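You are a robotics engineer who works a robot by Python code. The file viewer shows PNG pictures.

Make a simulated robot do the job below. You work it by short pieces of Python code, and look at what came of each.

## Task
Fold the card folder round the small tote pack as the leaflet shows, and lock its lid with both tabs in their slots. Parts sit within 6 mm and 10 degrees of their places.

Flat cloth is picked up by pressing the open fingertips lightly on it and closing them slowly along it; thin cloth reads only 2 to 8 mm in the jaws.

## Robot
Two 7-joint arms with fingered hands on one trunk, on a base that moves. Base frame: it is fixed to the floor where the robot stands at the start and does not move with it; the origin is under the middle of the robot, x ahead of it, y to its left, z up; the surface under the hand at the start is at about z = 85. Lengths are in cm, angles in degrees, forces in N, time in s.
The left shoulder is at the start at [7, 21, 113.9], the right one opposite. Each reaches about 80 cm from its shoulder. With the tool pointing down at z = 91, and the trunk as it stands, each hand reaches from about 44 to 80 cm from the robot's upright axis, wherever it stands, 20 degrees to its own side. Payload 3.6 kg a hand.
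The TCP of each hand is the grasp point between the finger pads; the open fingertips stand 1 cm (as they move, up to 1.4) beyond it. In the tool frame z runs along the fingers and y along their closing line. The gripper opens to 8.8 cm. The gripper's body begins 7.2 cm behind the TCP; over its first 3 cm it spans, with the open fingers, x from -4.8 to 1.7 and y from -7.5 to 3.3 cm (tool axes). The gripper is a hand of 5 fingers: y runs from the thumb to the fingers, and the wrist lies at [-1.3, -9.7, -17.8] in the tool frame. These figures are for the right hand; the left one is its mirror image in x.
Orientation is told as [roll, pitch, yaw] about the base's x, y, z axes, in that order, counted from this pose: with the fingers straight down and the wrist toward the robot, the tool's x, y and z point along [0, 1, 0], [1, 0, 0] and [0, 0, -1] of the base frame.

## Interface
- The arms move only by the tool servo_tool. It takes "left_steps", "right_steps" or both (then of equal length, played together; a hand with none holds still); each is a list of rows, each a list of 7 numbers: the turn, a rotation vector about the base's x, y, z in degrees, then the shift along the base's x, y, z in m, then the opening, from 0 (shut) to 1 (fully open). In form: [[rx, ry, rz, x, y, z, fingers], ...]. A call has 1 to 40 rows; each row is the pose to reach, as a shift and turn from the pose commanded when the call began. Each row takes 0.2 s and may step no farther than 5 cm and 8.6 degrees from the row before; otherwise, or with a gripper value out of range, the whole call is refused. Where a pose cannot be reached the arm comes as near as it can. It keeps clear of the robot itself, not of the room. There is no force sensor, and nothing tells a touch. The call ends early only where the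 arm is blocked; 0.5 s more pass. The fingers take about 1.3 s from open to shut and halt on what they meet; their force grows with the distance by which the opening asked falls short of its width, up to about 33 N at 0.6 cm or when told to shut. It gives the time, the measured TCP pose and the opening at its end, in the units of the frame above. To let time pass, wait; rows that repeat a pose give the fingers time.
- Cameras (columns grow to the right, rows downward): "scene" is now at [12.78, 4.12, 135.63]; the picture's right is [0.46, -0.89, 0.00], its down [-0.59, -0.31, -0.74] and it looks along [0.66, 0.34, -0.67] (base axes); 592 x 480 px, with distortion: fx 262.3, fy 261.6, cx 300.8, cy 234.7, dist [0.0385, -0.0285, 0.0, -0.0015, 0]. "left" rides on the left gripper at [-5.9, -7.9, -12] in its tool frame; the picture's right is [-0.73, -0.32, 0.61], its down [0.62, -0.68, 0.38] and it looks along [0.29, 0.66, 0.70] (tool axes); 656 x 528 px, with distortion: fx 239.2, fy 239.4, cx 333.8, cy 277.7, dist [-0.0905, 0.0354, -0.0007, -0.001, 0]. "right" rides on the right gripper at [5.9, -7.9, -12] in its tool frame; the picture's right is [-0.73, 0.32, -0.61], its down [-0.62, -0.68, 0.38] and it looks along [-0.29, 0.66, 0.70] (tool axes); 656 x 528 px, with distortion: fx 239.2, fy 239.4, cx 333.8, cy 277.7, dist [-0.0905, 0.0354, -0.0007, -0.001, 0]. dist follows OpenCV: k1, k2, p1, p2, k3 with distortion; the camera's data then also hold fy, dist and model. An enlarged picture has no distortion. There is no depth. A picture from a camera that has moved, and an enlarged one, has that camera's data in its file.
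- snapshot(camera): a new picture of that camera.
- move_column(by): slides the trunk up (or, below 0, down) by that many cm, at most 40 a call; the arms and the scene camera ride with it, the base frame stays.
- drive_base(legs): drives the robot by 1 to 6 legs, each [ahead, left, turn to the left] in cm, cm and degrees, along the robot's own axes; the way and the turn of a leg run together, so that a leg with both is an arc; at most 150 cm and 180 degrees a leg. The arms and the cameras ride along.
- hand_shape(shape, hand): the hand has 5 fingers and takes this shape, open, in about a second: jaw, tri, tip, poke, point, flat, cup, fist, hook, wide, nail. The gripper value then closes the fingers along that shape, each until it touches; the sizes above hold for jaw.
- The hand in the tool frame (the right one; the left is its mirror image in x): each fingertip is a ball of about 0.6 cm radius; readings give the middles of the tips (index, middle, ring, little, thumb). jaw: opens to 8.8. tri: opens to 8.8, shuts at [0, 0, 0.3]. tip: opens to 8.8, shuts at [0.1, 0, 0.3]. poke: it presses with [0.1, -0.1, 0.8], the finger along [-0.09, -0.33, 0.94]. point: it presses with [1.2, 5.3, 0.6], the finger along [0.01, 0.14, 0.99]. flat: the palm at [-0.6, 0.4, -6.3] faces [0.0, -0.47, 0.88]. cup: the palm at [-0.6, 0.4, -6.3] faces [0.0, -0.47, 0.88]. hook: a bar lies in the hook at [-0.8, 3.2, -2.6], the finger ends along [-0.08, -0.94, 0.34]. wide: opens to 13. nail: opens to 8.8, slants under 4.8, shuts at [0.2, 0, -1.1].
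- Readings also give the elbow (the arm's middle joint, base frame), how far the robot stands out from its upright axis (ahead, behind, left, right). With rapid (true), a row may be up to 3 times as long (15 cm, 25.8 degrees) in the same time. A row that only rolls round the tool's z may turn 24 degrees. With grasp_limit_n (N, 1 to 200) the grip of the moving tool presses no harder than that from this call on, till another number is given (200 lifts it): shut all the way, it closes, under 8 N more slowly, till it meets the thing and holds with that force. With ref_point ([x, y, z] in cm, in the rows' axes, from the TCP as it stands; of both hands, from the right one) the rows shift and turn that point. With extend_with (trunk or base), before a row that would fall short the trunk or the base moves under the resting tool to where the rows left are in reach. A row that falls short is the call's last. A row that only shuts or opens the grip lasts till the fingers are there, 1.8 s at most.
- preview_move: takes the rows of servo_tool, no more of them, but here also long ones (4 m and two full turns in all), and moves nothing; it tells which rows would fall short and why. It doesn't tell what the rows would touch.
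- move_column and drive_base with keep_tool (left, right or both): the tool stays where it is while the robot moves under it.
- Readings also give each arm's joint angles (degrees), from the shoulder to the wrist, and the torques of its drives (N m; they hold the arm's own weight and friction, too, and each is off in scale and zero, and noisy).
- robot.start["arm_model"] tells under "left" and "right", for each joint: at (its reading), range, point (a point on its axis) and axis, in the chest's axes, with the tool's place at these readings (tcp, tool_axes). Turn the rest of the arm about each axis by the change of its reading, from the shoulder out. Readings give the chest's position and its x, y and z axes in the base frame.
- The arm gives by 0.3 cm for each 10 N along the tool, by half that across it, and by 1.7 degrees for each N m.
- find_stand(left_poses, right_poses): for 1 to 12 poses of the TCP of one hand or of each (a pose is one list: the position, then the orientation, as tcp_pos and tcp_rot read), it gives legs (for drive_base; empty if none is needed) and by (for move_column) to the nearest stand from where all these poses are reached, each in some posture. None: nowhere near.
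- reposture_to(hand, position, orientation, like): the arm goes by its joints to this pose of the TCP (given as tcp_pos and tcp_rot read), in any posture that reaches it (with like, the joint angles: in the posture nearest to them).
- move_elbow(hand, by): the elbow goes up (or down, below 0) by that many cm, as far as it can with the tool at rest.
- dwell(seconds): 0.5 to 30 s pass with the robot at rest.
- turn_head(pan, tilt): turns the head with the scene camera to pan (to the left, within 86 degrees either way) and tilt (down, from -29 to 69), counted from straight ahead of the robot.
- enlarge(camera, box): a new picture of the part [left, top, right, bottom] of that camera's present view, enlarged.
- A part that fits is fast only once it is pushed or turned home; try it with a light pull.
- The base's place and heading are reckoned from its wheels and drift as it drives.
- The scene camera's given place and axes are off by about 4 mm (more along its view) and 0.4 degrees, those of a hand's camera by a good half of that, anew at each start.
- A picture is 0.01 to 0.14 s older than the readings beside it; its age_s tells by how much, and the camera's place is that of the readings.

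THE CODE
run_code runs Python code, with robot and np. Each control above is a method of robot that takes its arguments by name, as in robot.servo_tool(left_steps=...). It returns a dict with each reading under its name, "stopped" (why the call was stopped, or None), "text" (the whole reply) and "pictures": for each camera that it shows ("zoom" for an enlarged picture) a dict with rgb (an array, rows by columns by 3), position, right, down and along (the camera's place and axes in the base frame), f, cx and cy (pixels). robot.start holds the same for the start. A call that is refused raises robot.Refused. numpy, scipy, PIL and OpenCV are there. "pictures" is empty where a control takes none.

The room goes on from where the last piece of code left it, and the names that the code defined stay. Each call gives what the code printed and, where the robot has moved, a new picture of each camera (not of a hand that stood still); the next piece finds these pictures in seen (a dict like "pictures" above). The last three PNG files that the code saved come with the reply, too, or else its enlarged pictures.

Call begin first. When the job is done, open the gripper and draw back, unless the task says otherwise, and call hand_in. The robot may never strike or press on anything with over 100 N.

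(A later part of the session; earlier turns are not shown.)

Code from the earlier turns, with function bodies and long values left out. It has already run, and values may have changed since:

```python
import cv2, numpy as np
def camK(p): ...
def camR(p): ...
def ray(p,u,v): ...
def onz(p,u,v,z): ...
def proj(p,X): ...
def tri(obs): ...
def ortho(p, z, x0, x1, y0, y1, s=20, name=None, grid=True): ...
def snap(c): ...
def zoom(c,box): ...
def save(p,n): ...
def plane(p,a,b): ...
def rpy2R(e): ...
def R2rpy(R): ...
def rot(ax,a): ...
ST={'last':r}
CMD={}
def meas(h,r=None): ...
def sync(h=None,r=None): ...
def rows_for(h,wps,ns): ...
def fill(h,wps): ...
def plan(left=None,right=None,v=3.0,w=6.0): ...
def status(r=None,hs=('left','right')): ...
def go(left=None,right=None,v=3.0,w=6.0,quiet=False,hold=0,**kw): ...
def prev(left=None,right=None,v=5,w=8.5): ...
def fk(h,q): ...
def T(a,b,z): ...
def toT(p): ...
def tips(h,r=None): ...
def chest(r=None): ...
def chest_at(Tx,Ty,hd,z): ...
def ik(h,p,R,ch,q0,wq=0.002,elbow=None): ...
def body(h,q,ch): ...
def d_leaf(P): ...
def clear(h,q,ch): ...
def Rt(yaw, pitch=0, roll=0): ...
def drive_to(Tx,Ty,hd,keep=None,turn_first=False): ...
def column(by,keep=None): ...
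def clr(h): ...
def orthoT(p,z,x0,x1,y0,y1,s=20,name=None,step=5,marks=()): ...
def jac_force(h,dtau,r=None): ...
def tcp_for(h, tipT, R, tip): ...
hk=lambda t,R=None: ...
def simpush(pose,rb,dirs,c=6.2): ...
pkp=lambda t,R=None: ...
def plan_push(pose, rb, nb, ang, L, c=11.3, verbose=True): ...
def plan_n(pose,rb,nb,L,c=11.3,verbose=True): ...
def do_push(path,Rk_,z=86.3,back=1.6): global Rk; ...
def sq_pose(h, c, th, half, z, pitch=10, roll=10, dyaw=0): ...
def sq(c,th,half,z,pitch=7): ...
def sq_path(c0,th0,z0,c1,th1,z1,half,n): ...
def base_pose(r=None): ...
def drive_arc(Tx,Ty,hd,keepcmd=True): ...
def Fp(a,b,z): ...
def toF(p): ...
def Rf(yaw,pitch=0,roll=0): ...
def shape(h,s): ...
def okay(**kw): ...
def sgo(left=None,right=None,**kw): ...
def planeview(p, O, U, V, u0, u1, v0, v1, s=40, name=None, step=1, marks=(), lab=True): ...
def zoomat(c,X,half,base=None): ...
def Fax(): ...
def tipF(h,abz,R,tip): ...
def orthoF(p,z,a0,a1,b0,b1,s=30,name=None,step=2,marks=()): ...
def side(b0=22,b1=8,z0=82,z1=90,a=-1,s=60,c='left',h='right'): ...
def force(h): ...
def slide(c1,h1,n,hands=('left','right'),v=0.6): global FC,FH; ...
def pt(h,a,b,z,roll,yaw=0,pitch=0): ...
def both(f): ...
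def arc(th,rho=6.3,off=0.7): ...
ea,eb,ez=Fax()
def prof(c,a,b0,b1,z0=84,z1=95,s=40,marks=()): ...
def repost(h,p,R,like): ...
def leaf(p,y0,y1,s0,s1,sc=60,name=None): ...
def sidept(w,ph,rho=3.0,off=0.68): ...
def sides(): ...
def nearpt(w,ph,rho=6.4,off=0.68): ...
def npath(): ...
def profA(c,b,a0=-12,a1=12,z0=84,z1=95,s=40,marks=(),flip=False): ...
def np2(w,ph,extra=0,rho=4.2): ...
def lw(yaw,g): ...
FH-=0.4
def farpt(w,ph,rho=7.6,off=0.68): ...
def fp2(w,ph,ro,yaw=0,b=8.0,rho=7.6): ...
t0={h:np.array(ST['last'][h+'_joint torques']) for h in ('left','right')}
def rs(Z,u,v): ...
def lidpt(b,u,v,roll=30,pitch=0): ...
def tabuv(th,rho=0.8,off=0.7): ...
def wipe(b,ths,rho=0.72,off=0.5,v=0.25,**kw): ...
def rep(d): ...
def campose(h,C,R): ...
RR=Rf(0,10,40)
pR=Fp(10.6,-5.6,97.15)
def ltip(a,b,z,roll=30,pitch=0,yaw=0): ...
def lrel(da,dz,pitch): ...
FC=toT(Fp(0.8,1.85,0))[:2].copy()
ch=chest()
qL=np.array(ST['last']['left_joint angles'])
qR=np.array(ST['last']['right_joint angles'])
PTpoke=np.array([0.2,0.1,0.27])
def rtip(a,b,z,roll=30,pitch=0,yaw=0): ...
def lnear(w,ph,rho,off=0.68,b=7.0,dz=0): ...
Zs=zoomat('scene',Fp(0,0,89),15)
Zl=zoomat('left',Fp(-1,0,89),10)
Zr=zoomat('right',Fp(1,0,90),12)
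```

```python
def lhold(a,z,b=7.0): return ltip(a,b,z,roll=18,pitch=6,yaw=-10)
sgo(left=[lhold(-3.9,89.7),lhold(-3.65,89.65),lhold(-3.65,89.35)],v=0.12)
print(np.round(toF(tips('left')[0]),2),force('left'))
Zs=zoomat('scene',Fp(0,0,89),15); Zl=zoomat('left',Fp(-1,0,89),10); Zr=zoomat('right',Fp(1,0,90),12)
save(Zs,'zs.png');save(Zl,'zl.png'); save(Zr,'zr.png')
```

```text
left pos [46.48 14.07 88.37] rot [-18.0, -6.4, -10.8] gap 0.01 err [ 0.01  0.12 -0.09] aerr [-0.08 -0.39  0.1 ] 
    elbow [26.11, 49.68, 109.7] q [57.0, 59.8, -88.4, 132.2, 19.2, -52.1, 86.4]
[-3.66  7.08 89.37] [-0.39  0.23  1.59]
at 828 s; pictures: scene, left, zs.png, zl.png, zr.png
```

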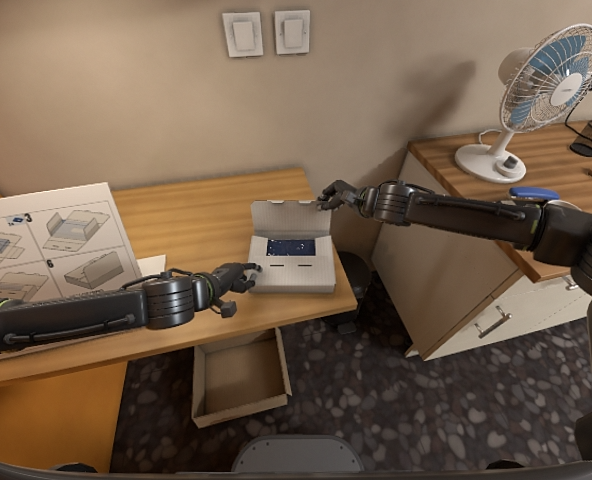

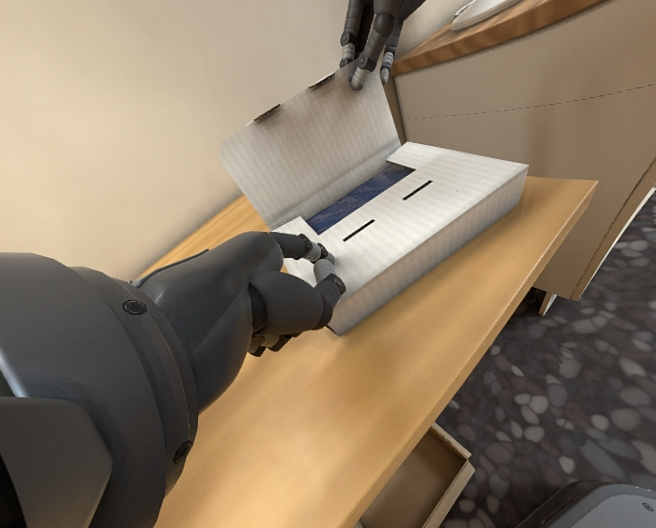

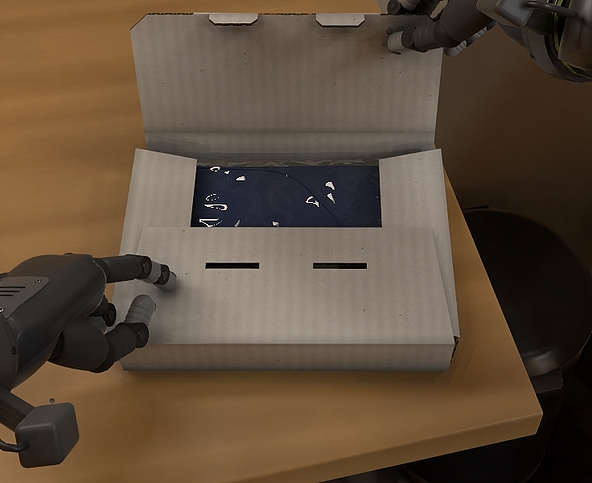

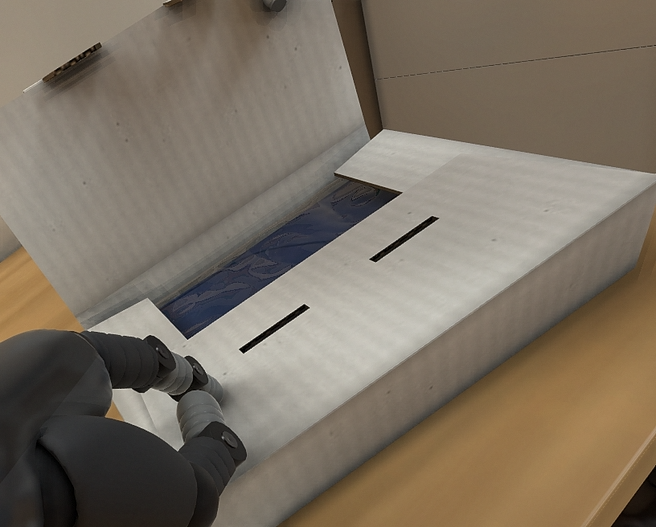

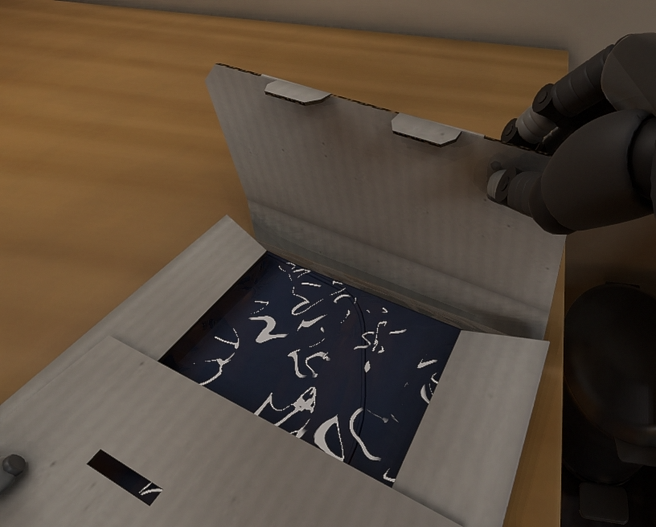

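```python
r=rep({'Rflap inner':[(Zs,379,158),(Zl,335,173),(Zr,460,330)],'Rflap outer':[(Zs,440,149),(Zl,383,129),(Zr,548,342)],
'slotL far L':[(Zs,206,262),(Zl,238,351),(Zr,101,450)],'slotL near R':[(Zs,259,269),(Zl,310,308),(Zr,150,505)]})
go(right=[(pR,RR,0.2)],hold=3,quiet=True)
go(right=[(pR,RR,0.5)],hold=2,quiet=True)
print([np.round(toF(t),2) for t in tips('right')])
sgo(right=[(pR+ez*3-Fax()[1]*1.5,RR,0.5),(pR+ez*7-Fax()[1]*3,RR,0.5)],v=1.2)
shape('right','poke'); robot.dwell(seconds=1)
sgo(right=[rtip(12,-8,103,roll=40)],v=2,grasp_limit_n=200)
Zs=zoomat('scene',Fp(2,0,91),15); Zl=zoomat('left',Fp(7,0,94),10); Zr=zoomat('right',Fp(7,0,93),12)
save(Zs,'zs.png');save(Zl,'zl.png'); save(Zr,'zr.png')
```

```text
Rflap inner     [ 6.54 -5.69 89.02] [0.6  0.44 0.17]  hands [ 6.39 -5.88 88.81][0.13 0.13]
Rflap outer     [ 7.46 -9.82 89.04] [0.52 0.31 0.23]  hands [  7.4  -10.03  88.82][0.04 0.04]
slotL far L     [-1.79  5.17 89.03] [0.52 0.34 0.18]  hands [-1.9   4.95 88.94][0.08 0.08]
slotL near R    [-2.24  1.92 89.07] [0.46 0.32 0.15]  hands [-2.32  1.71 88.98][0.09 0.09]
[array([12.49, -6.57, 97.71]), array([12.64, -7.7 , 96.97]), array([12.71, -9.03, 96.27]), array([ 12.9 , -10.7 ,  96.25]), array([ 6.88, -7.  , 96.6 ])]
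right pos [ 64.47  -5.48 104.22] rot [40.0, -9.9, -0.9] gap 4.39 err [-0.1   0.26  0.07] aerr [ 0.   0.1 -0. ] 
    elbow [32.57, -38.43, 121.29] q [96.8, 48.4, -106.8, 102.6, 52.2, -23.7, 93.0]
right pos [ 66.73  -3.34 103.09] rot [40.2, 0.2, -0.8] gap 0.0 err [0.02 0.31 0.01] aerr [0.2 0.2 0.1] 
    elbow [35.75, -34.52, 124.09] q [102.6, 38.4, -115.0, 90.7, 82.7, -22.0, 75.7]
at 837 s; pictures: scene, right, zs.png, zl.png, zr.png
```

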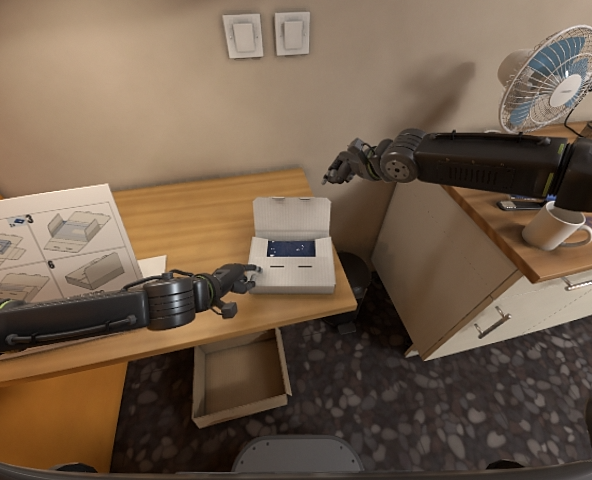

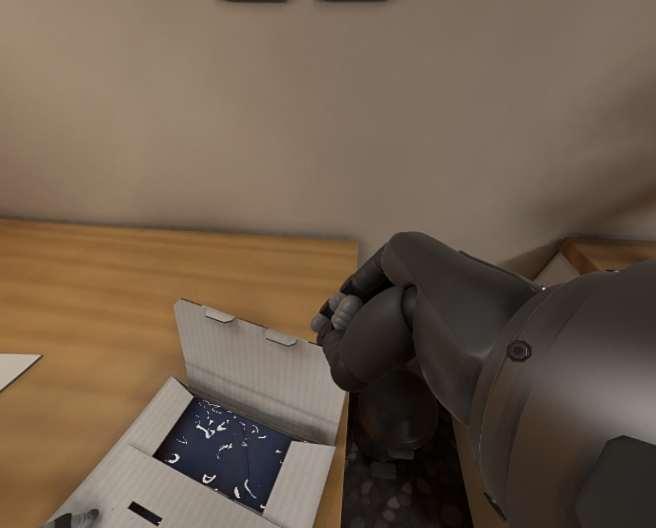

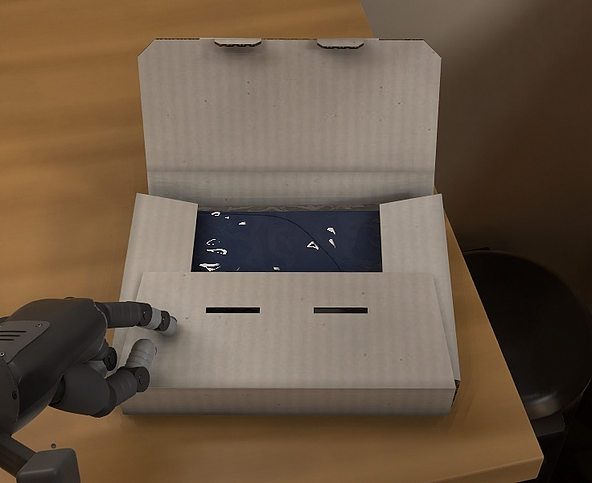

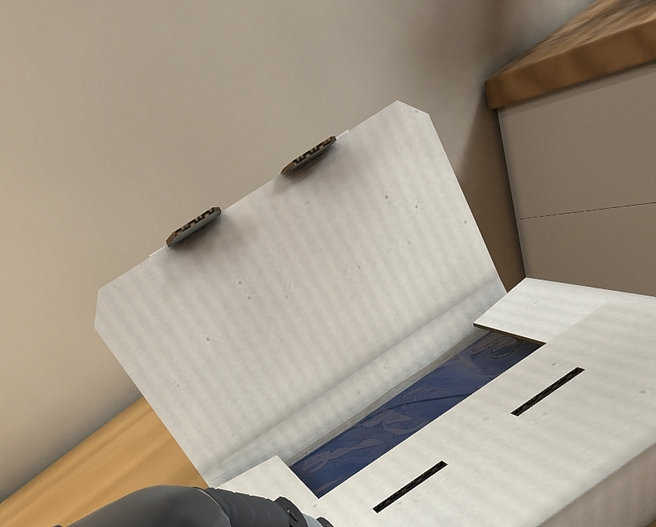

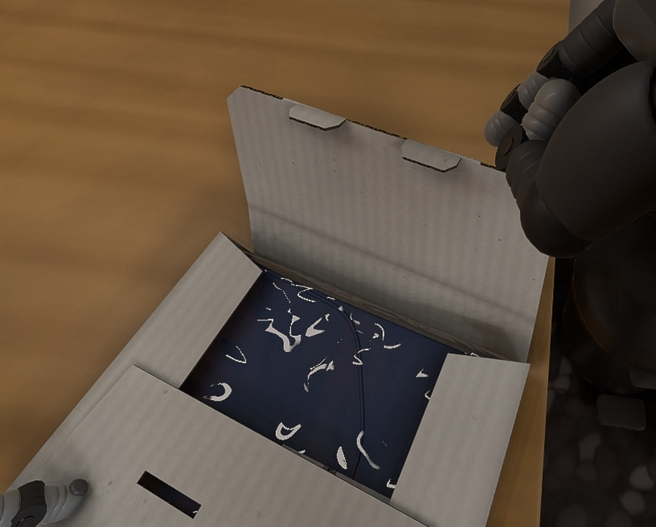

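```python
r=rep({'corner L top':[(Zs,155,39),(Zl,98,290),(Zr,240,87)],'crease end L':[(Zs,199,39),(Zl,150,256),(Zr,283,99)],'crease end R':[(Zs,379,39),(Zl,348,130),(Zr,481,163)],'spotA':[(Zl,238,282),(Zr,311,153)],'spotB':[(Zl,249,297),(Zr,311,165)],'spot3':[(Zl,464,222),(Zr,514,252)]})
for k in ('crease end L','crease end R'):
    a,z=r[k][0]-7.4,r[k][2]-85.15; L=np.hypot(a,z); th=np.degrees(np.arctan2(z,a)); print(k,L,th)
```

```text
corner L top    [13.29  8.96 97.4 ] [0.5  0.44 0.16]  hands [13.07  8.72 97.32][0.18 0.18]
crease end L    [13.32  6.07 97.42] [0.51 0.46 0.11]  hands [13.13  5.82 97.35][0.2 0.2]
crease end R    [13.32 -5.53 97.39] [0.5  0.31 0.19]  hands [13.18 -5.69 97.25][0.06 0.06]
spotA           [11.46  3.35 95.11] [0.63 0.63]
spotB           [11.07  3.33 94.42] [0.67 0.67]
spot3           [11.01 -8.47 91.78] [0.81 0.81]
crease end L 13.480284482993639 64.84452591582539
crease end R 13.409403672224848 64.45197548938256
at 837 s; pictures: none, as the robot has not moved
```

```python
DA=0.3
def rfar(w,ph,rho,off=0.68,b=0.0,pitch=0,roll=25,dz=0):
    a,z=farpt(w,ph,rho,off); return rtip(a+DA,b,z+dz,roll=roll,pitch=pitch)
sgo(left=[lhold(-3.65,89.1)],v=0.12); print(np.round(toF(tips('left')[0]),2),force('left'))
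sgo(right=[rtip(15,0,101.5,roll=25,pitch=-10),rfar(60,66.5,8.3,1.6,pitch=-10)],v=1.5)
print(np.round(toF(tips('right')[0]),2))
t0['right']=np.array(ST['last']['right_joint torques'])
Z=zoomat('scene',Fp(12,0,97),6); save(Z,'a.png')
sgo(right=[rfar(60,66.5,8.3,pitch=-10),rfar(68,76,8.2,pitch=-9),rfar(76,86,8.1,pitch=-8),rfar(83,96,8.0,pitch=-6),rfar(88,106,7.9,pitch=-4),rfar(90,116,7.8,pitch=-2),rfar(90,125,7.7)],v=0.35)
print(np.round(toF(tips('right')[0]),2))
Zs=zoomat('scene',Fp(0,0,91),15); Zl=zoomat('left',Fp(2,0,92),11)
save(Zs,'zs.png');save(Zl,'zl.png')
```

```text
left pos [46.47 14.01 88.42] rot [-18.1, -6.5, -10.9] gap 0.01 err [0.   0.06 0.21] aerr [-0.19 -0.47 -0.01] 
    elbow [26.31, 49.73, 109.81] q [56.3, 59.6, -88.5, 131.8, 18.3, -51.7, 86.7]
[-3.54  6.98 89.49] [-2.05  0.71  4.01]
right pos [69.1   4.49 95.9 ] rot [25.1, 10.1, -0.8] gap 0.0 err [-0.14  0.14  0.05] aerr [0.1  0.1  0.08] 
    elbow [41.03, -22.44, 121.85] q [96.7, 14.4, -115.3, 66.3, 94.6, -37.2, 65.4]
[14.14  0.14 95.83]
right pos [58.57  4.71 96.29] rot [25.0, 0.2, -0.9] gap 0.0 err [0.05 0.19 0.18] aerr [0.  0.2 0. ] 
    elbow [38.58, -28.43, 124.66] q [104.0, 25.1, -120.5, 105.4, 47.6, -41.3, 115.8]
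[ 3.57  0.22 96.17]
at 848 s; pictures: scene, right, left, a.png, zs.png, zl.png
```

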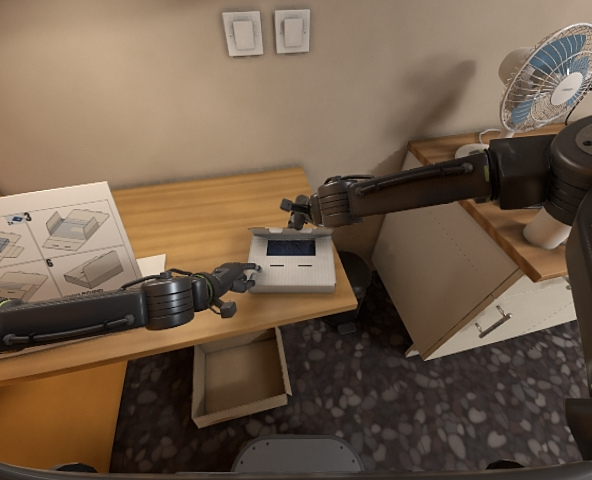

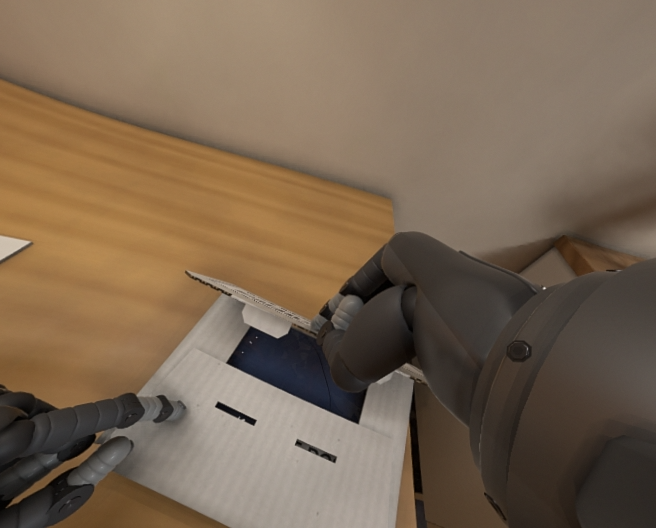

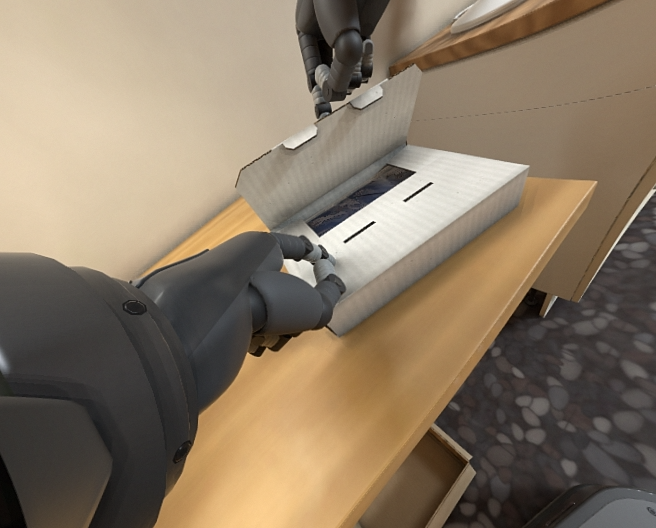

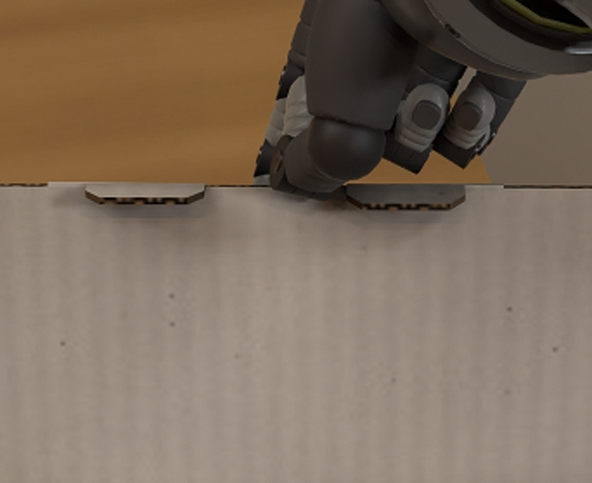

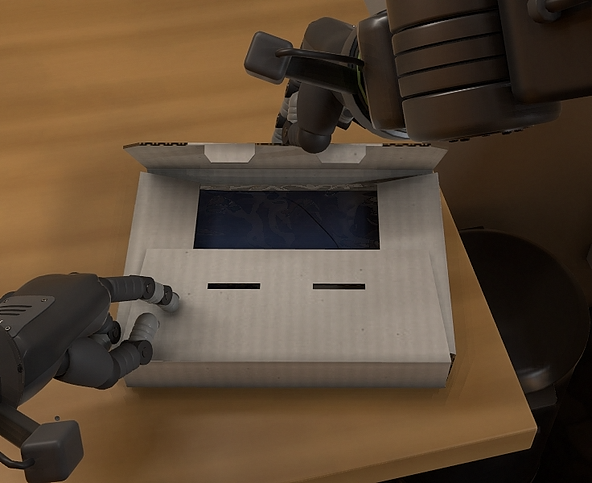

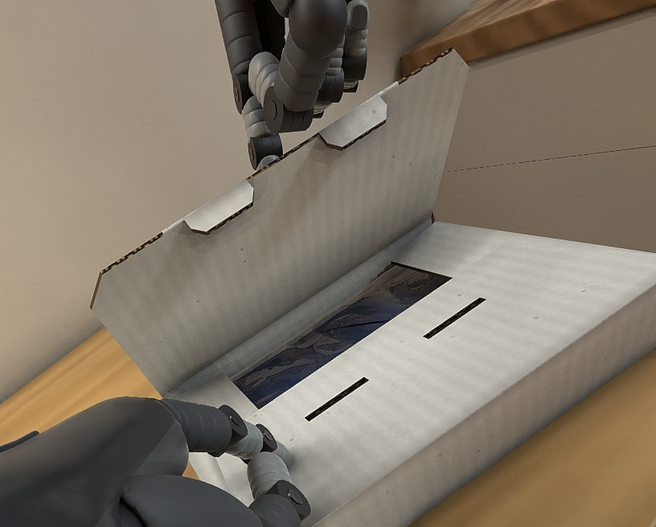

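```python
sgo(right=[rfar(90,135,7.6),rfar(90,145,7.5),rfar(90,155,7.4),rfar(90,163,7.3)],v=0.3)
print(np.round(toF(tips('right')[0]),2),force('right'),force('left'))
Zs=zoomat('scene',Fp(0,0,89),13); Zl=zoomat('left',Fp(-2,0,90),6.5); Zr=zoomat('right',Fp(-2,2,90),5.5)
save(Zs,'zs.png');save(Zl,'zl.png'); save(Zr,'zr.png')
```

```text
right pos [55.6   4.69 92.19] rot [25.0, 0.1, -0.8] gap 0.0 err [-0.    0.13 -0.  ] aerr [0.  0.1 0.1] 
    elbow [39.1, -28.6, 121.86] q [97.3, 26.3, -120.3, 110.0, 36.0, -45.7, 122.9]
[ 0.85  0.14 92.  ] [ 2.52 -1.16  3.68] [-1.51  1.18  5.14]
at 852 s; pictures: scene, right, zs.png, zl.png, zr.png
```

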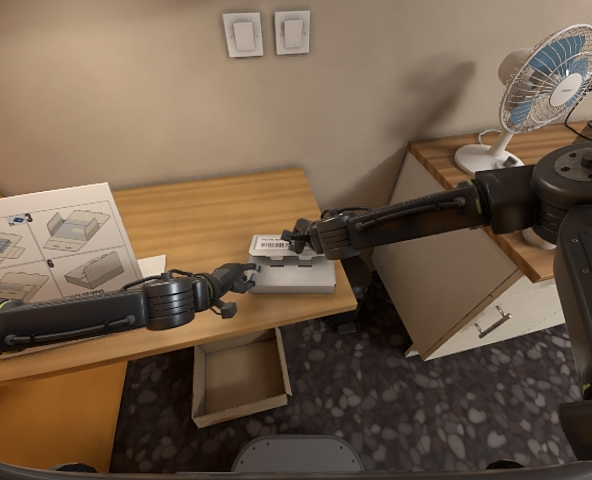

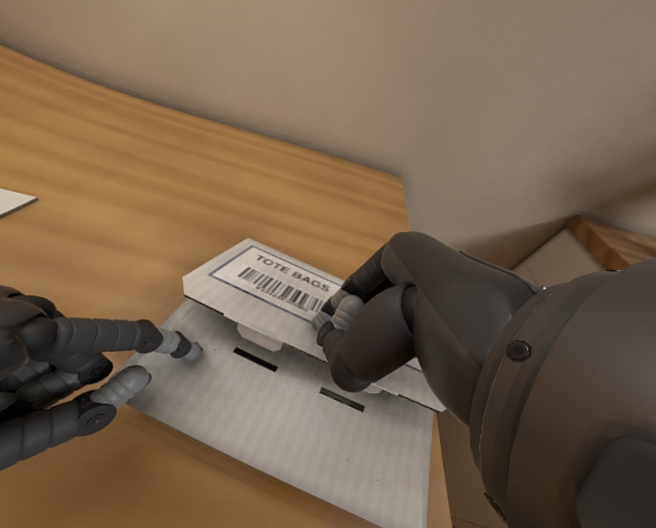

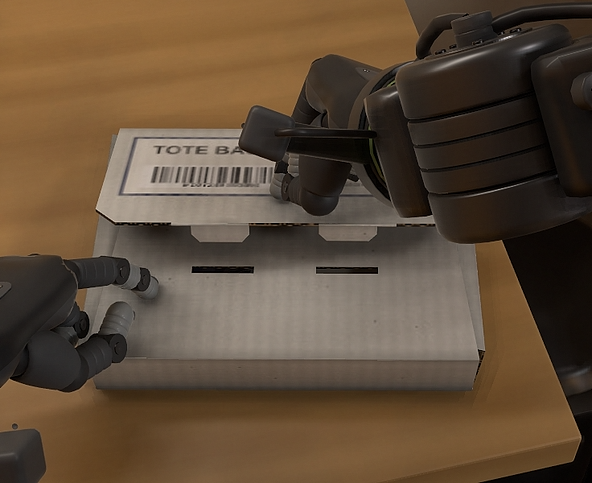

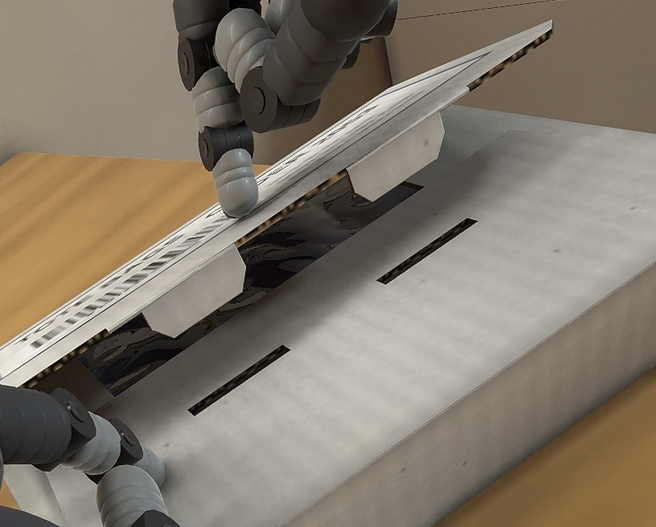

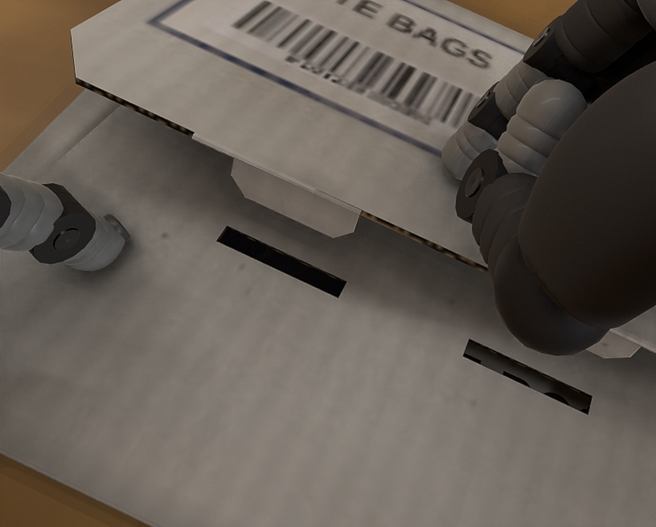

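```python
r=rep({'tab tip L':[(Zl,169,338),(Zr,243,197)],'tab tip R':[(Zl,244,291),(Zr,334,237)],'tab base R':[(Zl,236,244),(Zr,360,209)],
'slot far L':[(Zl,188,411),(Zr,226,226)],'slot near L':[(Zl,193,416),(Zr,217,241)],'slot far R':[(Zl,285,345),(Zr,347,282)],'slot near R':[(Zl,291,350),(Zr,339,297)],
'slot2 far L':[(Zl,377,280),(Zr,469,339)],'slot2 near R':[(Zl,477,222),(Zr,589,414)]})
C=np.array([7.4,89.2])
for k in ('tab tip L','tab tip R','tab base R'):
    d=r[k][[0,2]]-C; R_=np.linalg.norm(d); print(k,R_,np.degrees(np.arctan2(d[1],d[0])),'lands at',C[0]-np.sqrt(R_**2-(88.95-C[1])**2))
```

```text
tab tip L       [-1.98  4.42 90.96] [0.1 0.1]
tab tip R       [-1.98  2.17 90.92] [0.02 0.02]
tab base R      [-1.61  1.81 91.96] [0. 0.]
slot far L      [-2.07  4.91 88.85] [0.03 0.03]
slot near L     [-2.46  4.9  88.88] [0.07 0.07]
slot far R      [-2.09  1.64 88.84] [0.02 0.02]
slot near R     [-2.47  1.67 88.85] [0.04 0.04]
slot2 far L     [-2.12 -1.57 88.89] [0.04 0.04]
slot2 near R    [-2.5  -4.78 88.85] [0.07 0.07]
tab tip L 9.542257351181798 169.3446638528849 lands at -2.138981882579662
tab tip R 9.536880054512974 169.61803690323075 lands at -2.133602738428289
tab base R 9.427641628435584 162.9469461331387 lands at -2.0243263246882286
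at 852 s; pictures: none, as the robot has not moved
```

```python
DA=0.1
sgo(right=[rfar(90,167,7.28),rfar(90,171.5,7.25)],v=0.2)
print(np.round(toF(tips('right')[0]),2))
Zl=zoomat('left',Fp(-2.2,1.0,89.4),4.5); Zr=zoomat('right',Fp(-2.2,3.0,89.4),3.2); Zs=zoomat('scene',Fp(-2,0,89),7)
save(Zs,'zs.png');save(Zl,'zl.png'); save(Zr,'zr.png')
```

```text
right pos [55.15  4.64 91.26] rot [25.0, 0.1, -0.8] gap 0.0 err [0.04 0.07 0.11] aerr [0.  0.1 0.1] 
    elbow [39.09, -29.1, 120.78] q [95.6, 26.5, -120.2, 110.2, 33.9, -46.2, 123.8]
[ 0.13  0.14 91.17]
at 855 s; pictures: scene, right, zs.png, zl.png, zr.png
```

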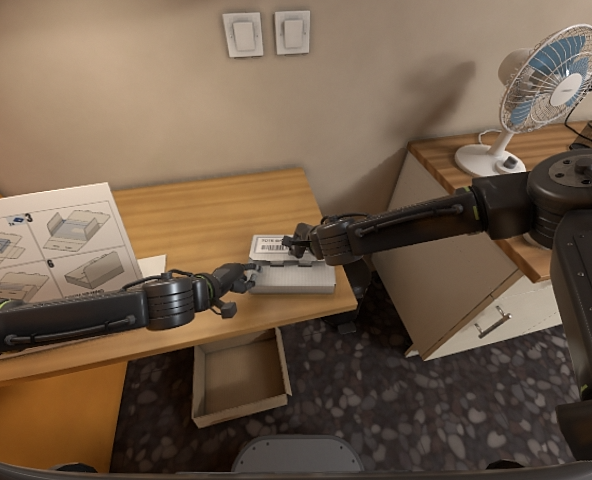

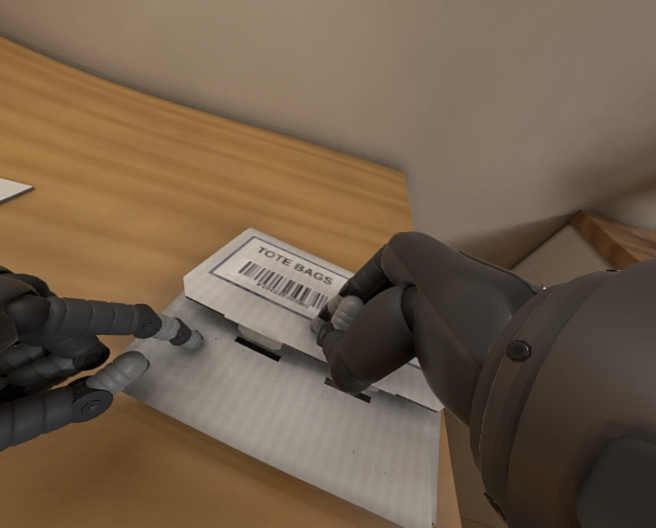

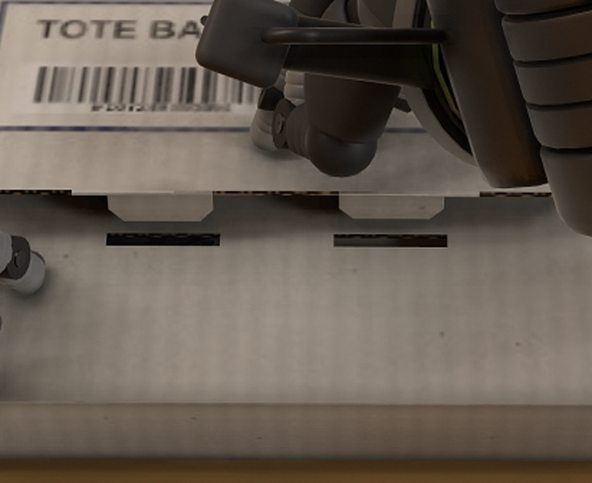

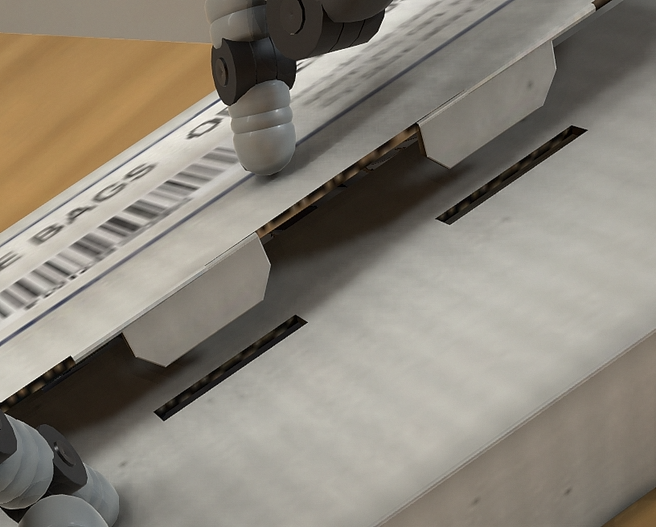

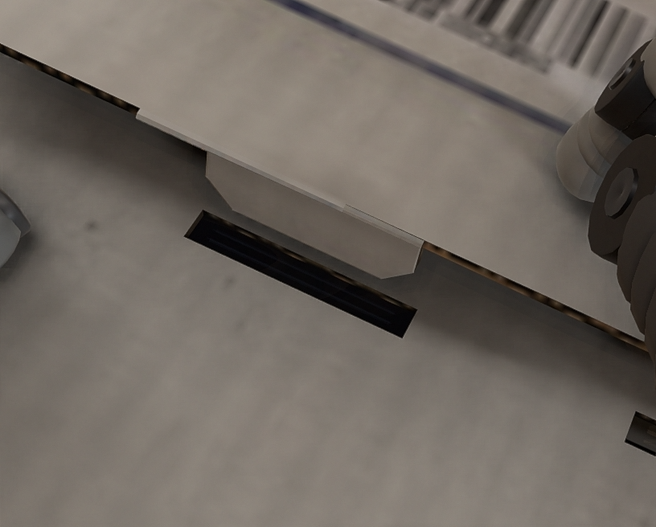

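```python
r=rep({'tab tip L':[(Zl,165,367),(Zr,233,210)],'tab tip R':[(Zl,264,298),(Zr,382,278)],
'slot far L':[(Zl,153,411),(Zr,203,209)],'slot near L':[(Zl,163,421),(Zr,184,236)],'slot far R':[(Zl,296,315),(Zr,417,309)],'slot near R':[(Zl,308,322),(Zr,402,338)]})
for k in ('tab tip L','tab tip R'):
    d=r[k][[0,2]]-C; R_=np.linalg.norm(d); print(k,R_,np.degrees(np.arctan2(d[1],d[0])),'lands at',C[0]-np.sqrt(R_**2-(88.9-C[1])**2))
```

```text
tab tip L       [-2.27  4.44 89.72] [0. 0.]
tab tip R       [-2.3   2.29 89.76] [0.01 0.01]
slot far L      [-2.18  4.98 89.03] [0.01 0.01]
slot near L     [-2.6   4.99 89.02] [0. 0.]
slot far R      [-2.2   1.78 88.98] [0. 0.]
slot near R     [-2.63  1.78 89.01] [0.01 0.01]
tab tip L 9.68552359159419 176.90913480759122 lands at -2.2808763675262185
tab tip R 9.714669612716403 176.6926616800682 lands at -2.3100363379461903
at 855 s; pictures: none, as the robot has not moved
```

```python
sgo(left=[lhold(-3.65,89.4),lhold(-3.35,89.45)],v=0.1); print(np.round(toF(tips('left')[0]),2),force('left'))
def look():
    global Zl,Zr,Zs
    Zl=zoomat('left',Fp(-2.2,1.0,89.4),4.5); Zr=zoomat('right',Fp(-2.2,3.0,89.4),3.2); Zs=zoomat('scene',Fp(-2,0,89),7)
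    save(Zs,'zs.png');save(Zl,'zl.png'); save(Zr,'zr.png')
look()
```

```text
left pos [46.71 13.97 88.56] rot [-17.9, -6.4, -10.9] gap 8.06 err [-0.06  0.03  0.  ] aerr [ 0.02 -0.41  0.01] 
    elbow [26.24, 49.65, 109.68] q [57.2, 59.7, -88.2, 131.8, 19.8, -51.8, 85.9]
[-3.69  7.09 89.4 ] [-3.    1.94  3.34]
at 857 s; pictures: scene, zs.png, zl.png, zr.png
```

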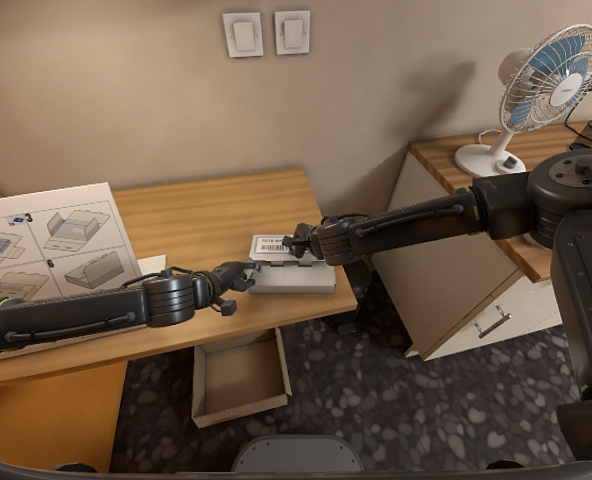

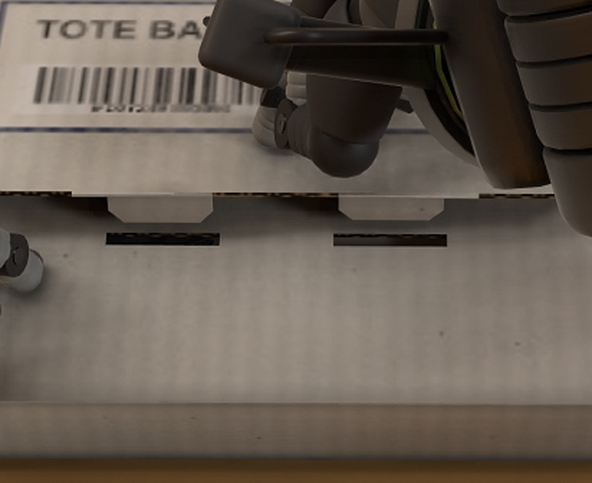

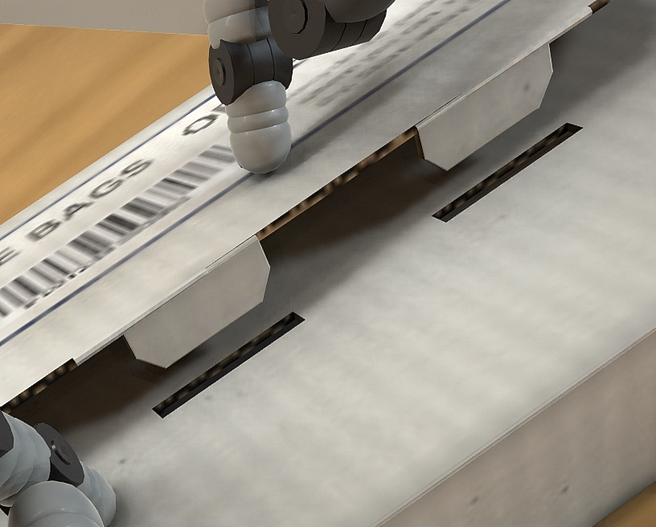

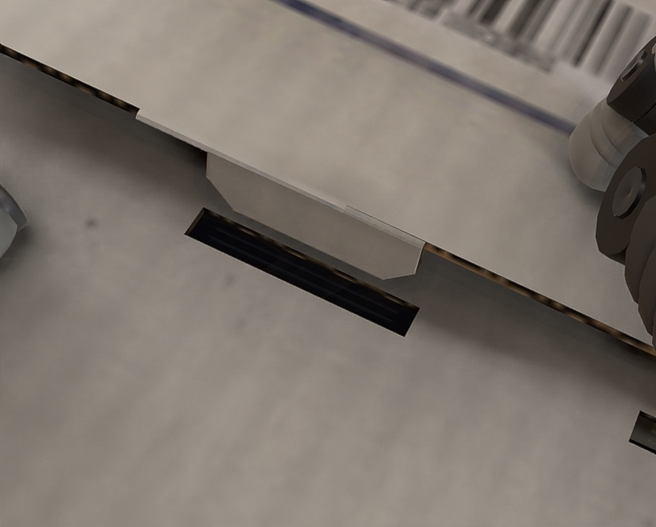

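```python
sgo(left=[lhold(-3.05,89.45)],v=0.1); print(np.round(toF(tips('left')[0]),2),force('left'),ST['last']['left_fingertips'][0])
look()
```

```text
left pos [47.07 13.94 88.61] rot [-18.0, -6.1, -10.9] gap 8.06 err [0.   0.   0.05] aerr [-0.02 -0.1  -0.  ] 
    elbow [26.93, 49.69, 109.5] q [57.5, 59.1, -88.0, 131.1, 20.4, -52.0, 85.7]
[-3.14  6.92 89.59] [-1.7   2.34  1.47] [-1.23, 5.22, -0.05]
at 859 s; pictures: scene, left, zs.png, zl.png, zr.png
```

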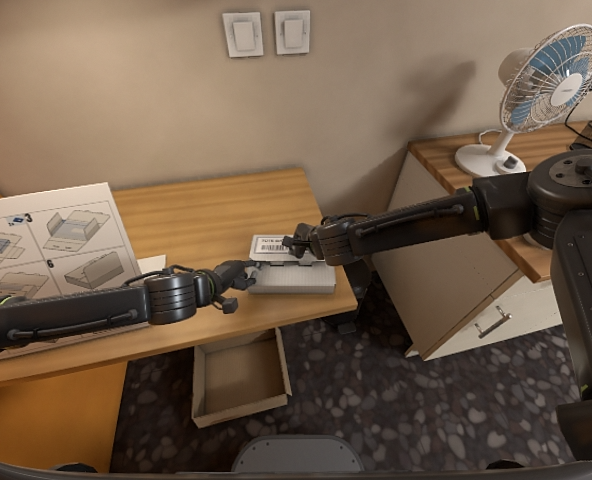

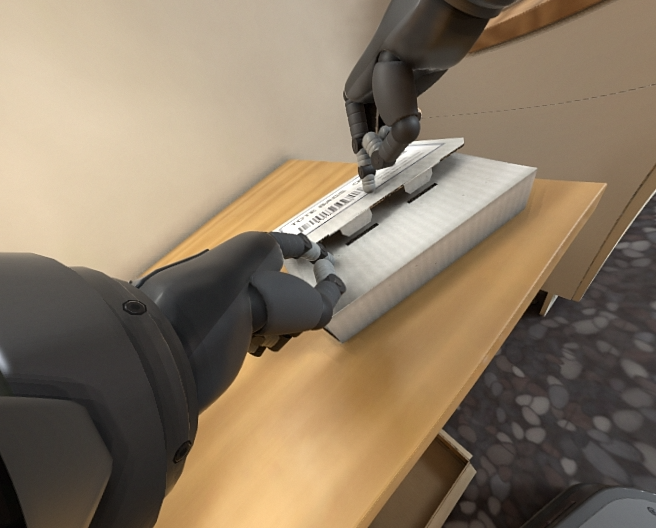

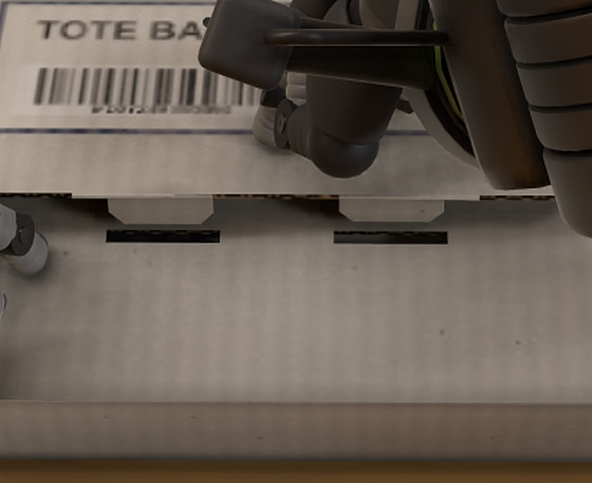

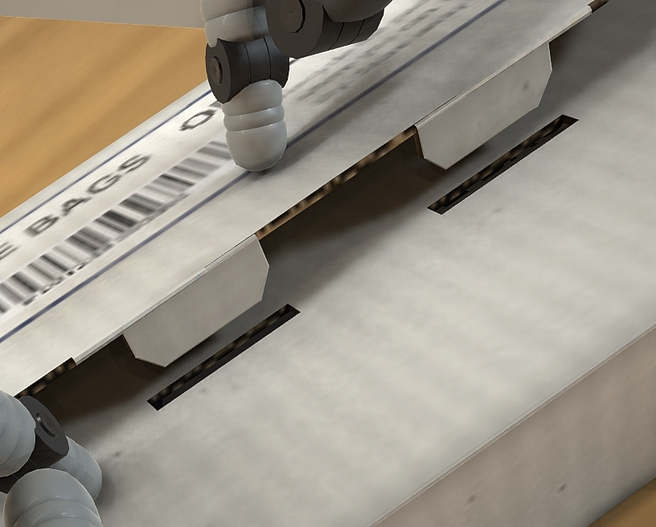

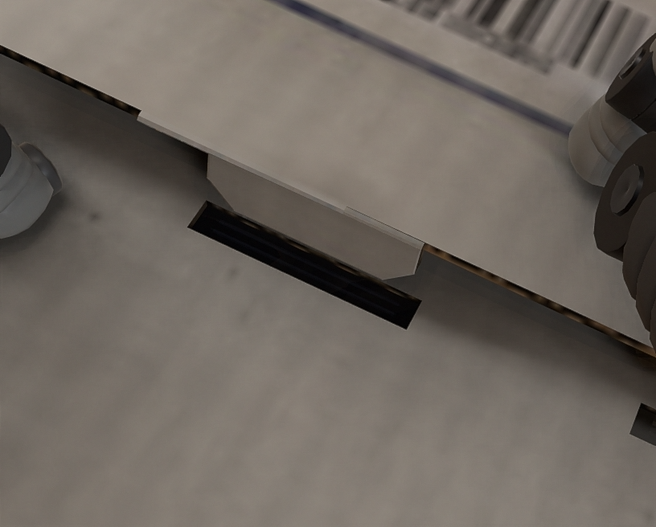

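```python
r=rep({'tab tip L':[(Zl,165,367),(Zr,234,211)],'tab tip R':[(Zl,263,298),(Zr,383,279)],'tab base R':[(Zl,254,234),(Zr,423,243)],
'slot far L':[(Zl,147,401),(Zr,207,201)],'slot near L':[(Zl,157,410),(Zr,188,228)],'slot far R':[(Zl,288,304),(Zr,421,301)],'slot near R':[(Zl,300,311),(Zr,407,330)]})
Z=zoomat('left',Fp(-5,-8,87.5),6); save(Z,'a.png')
Z=zoomat('scene',Fp(0,0,88),14); save(Z,'b.png')
```

```text
tab tip L       [-2.31  4.45 89.76] [0.03 0.03]
tab tip R       [-2.34  2.3  89.81] [0.02 0.02]
tab base R      [-2.11  1.95 90.86] [0.04 0.04]
slot far L      [-2.15  4.97 89.24] [0.03 0.03]
slot near L     [-2.58  4.97 89.27] [0.03 0.03]
slot far R      [-2.19  1.81 89.25] [0.04 0.04]
slot near R     [-2.6   1.8  89.28] [0.05 0.05]
at 859 s; pictures: a.png, b.png
```

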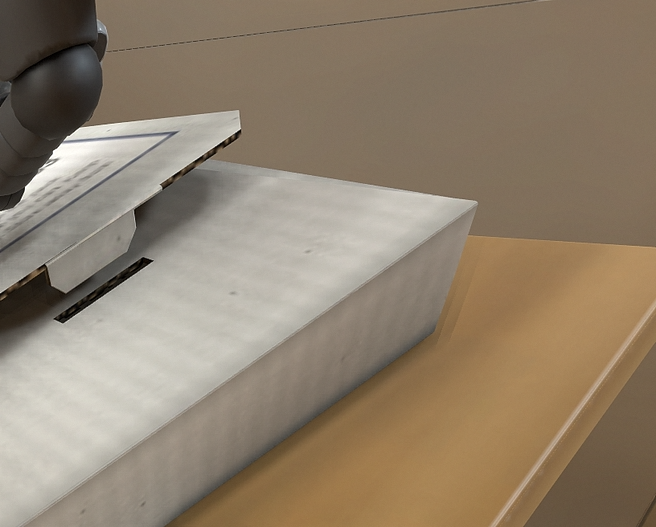

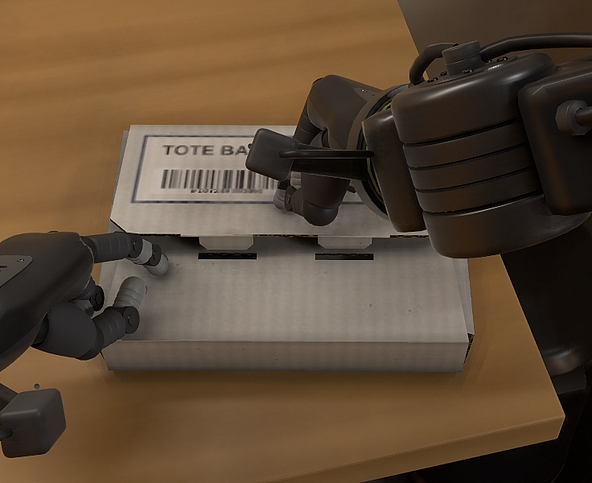

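```python
Za=zoomat('scene',Fp(7,9.5,88.5),3); save(Za,'a.png')
Zb=zoomat('scene',Fp(-7,-9.5,87.5),3.5); save(Zb,'b.png')
Zc=zoomat('right',Fp(7,9.5,88.5),3); save(Zc,'c.png')
```

```text
at 859 s; pictures: a.png, b.png, c.png
```

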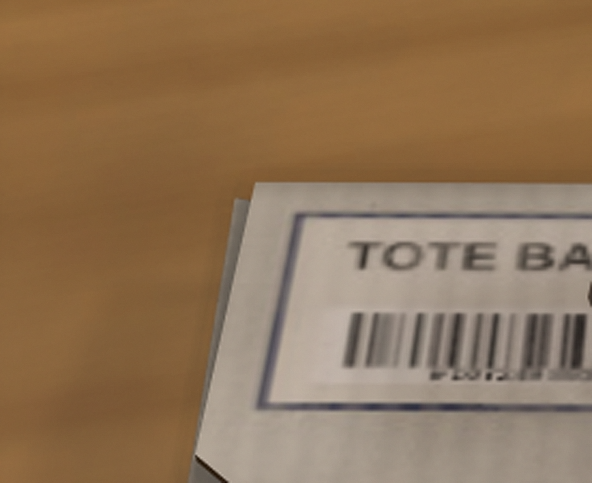

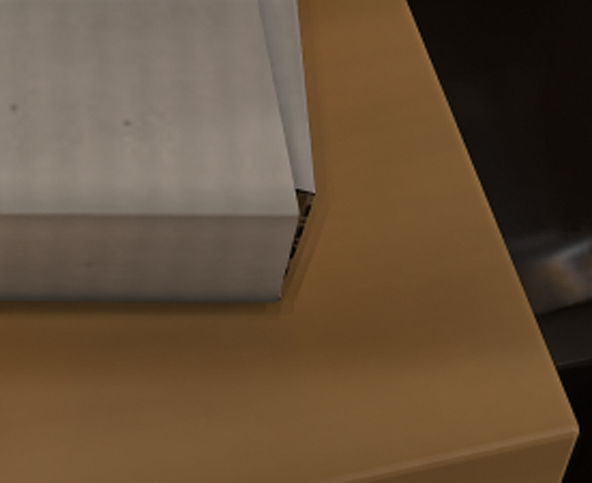

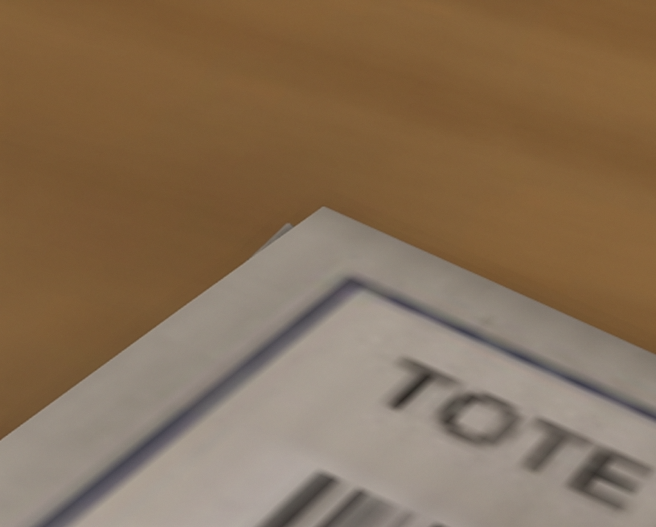

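```python
r=rep({'lid far corner':[(Za,254,183),(Zc,323,207)],'side flap far corner':[(Za,235,198),(Zc,288,223)]})
print('near top',toF(onz(Zb,298,215,89.1)),'near bottom',toF(onz(Zb,280,300,85.1)),'side flap near corner',toF(onz(Zb,315,193,88.8)))
print('lid far',toF(onz(Za,254,183,89.3)),'side far',toF(onz(Za,235,198,88.8)))
```

```text
lid far corner  [ 9.48 11.06 87.29] [0.27 0.27]
side flap far corner[ 9.32 11.51 86.92] [0.29 0.29]
near top [-7.21 -9.17 89.1 ] near bottom [-6.7  -9.25 85.1 ] side flap near corner [-6.57 -9.57 88.8 ]
lid far [ 8.02 10.58 89.3 ] side far [ 8.04 11.06 88.8 ]
at 859 s; pictures: none, as the robot has not moved
```

```python
sgo(left=[lhold(-3.05,89.2)],v=0.1,quiet=True); print(np.round(toF(tips('left')[0]),2),force('left'))
sgo(left=[lhold(-2.8,89.18)],v=0.08); print(np.round(toF(tips('left')[0]),2),force('left'),ST['last']['left_fingertips'][0])
look()
```

```text
[-2.98  6.89 89.48] [-2.61  1.42  3.09]
left pos [47.27 13.89 88.37] rot [-18.2, -6.5, -10.9] gap 8.04 err [-0.05 -0.04  0.08] aerr [-0.29 -0.45 -0.02] 
    elbow [26.88, 49.46, 109.52] q [57.1, 58.9, -88.0, 130.5, 19.8, -51.4, 85.7]
[-2.86  6.97 89.46] [-3.01  2.18  4.07] [-1.14, 5.3, -0.14]
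at 861 s; pictures: scene, zs.png, zl.png, zr.png
```

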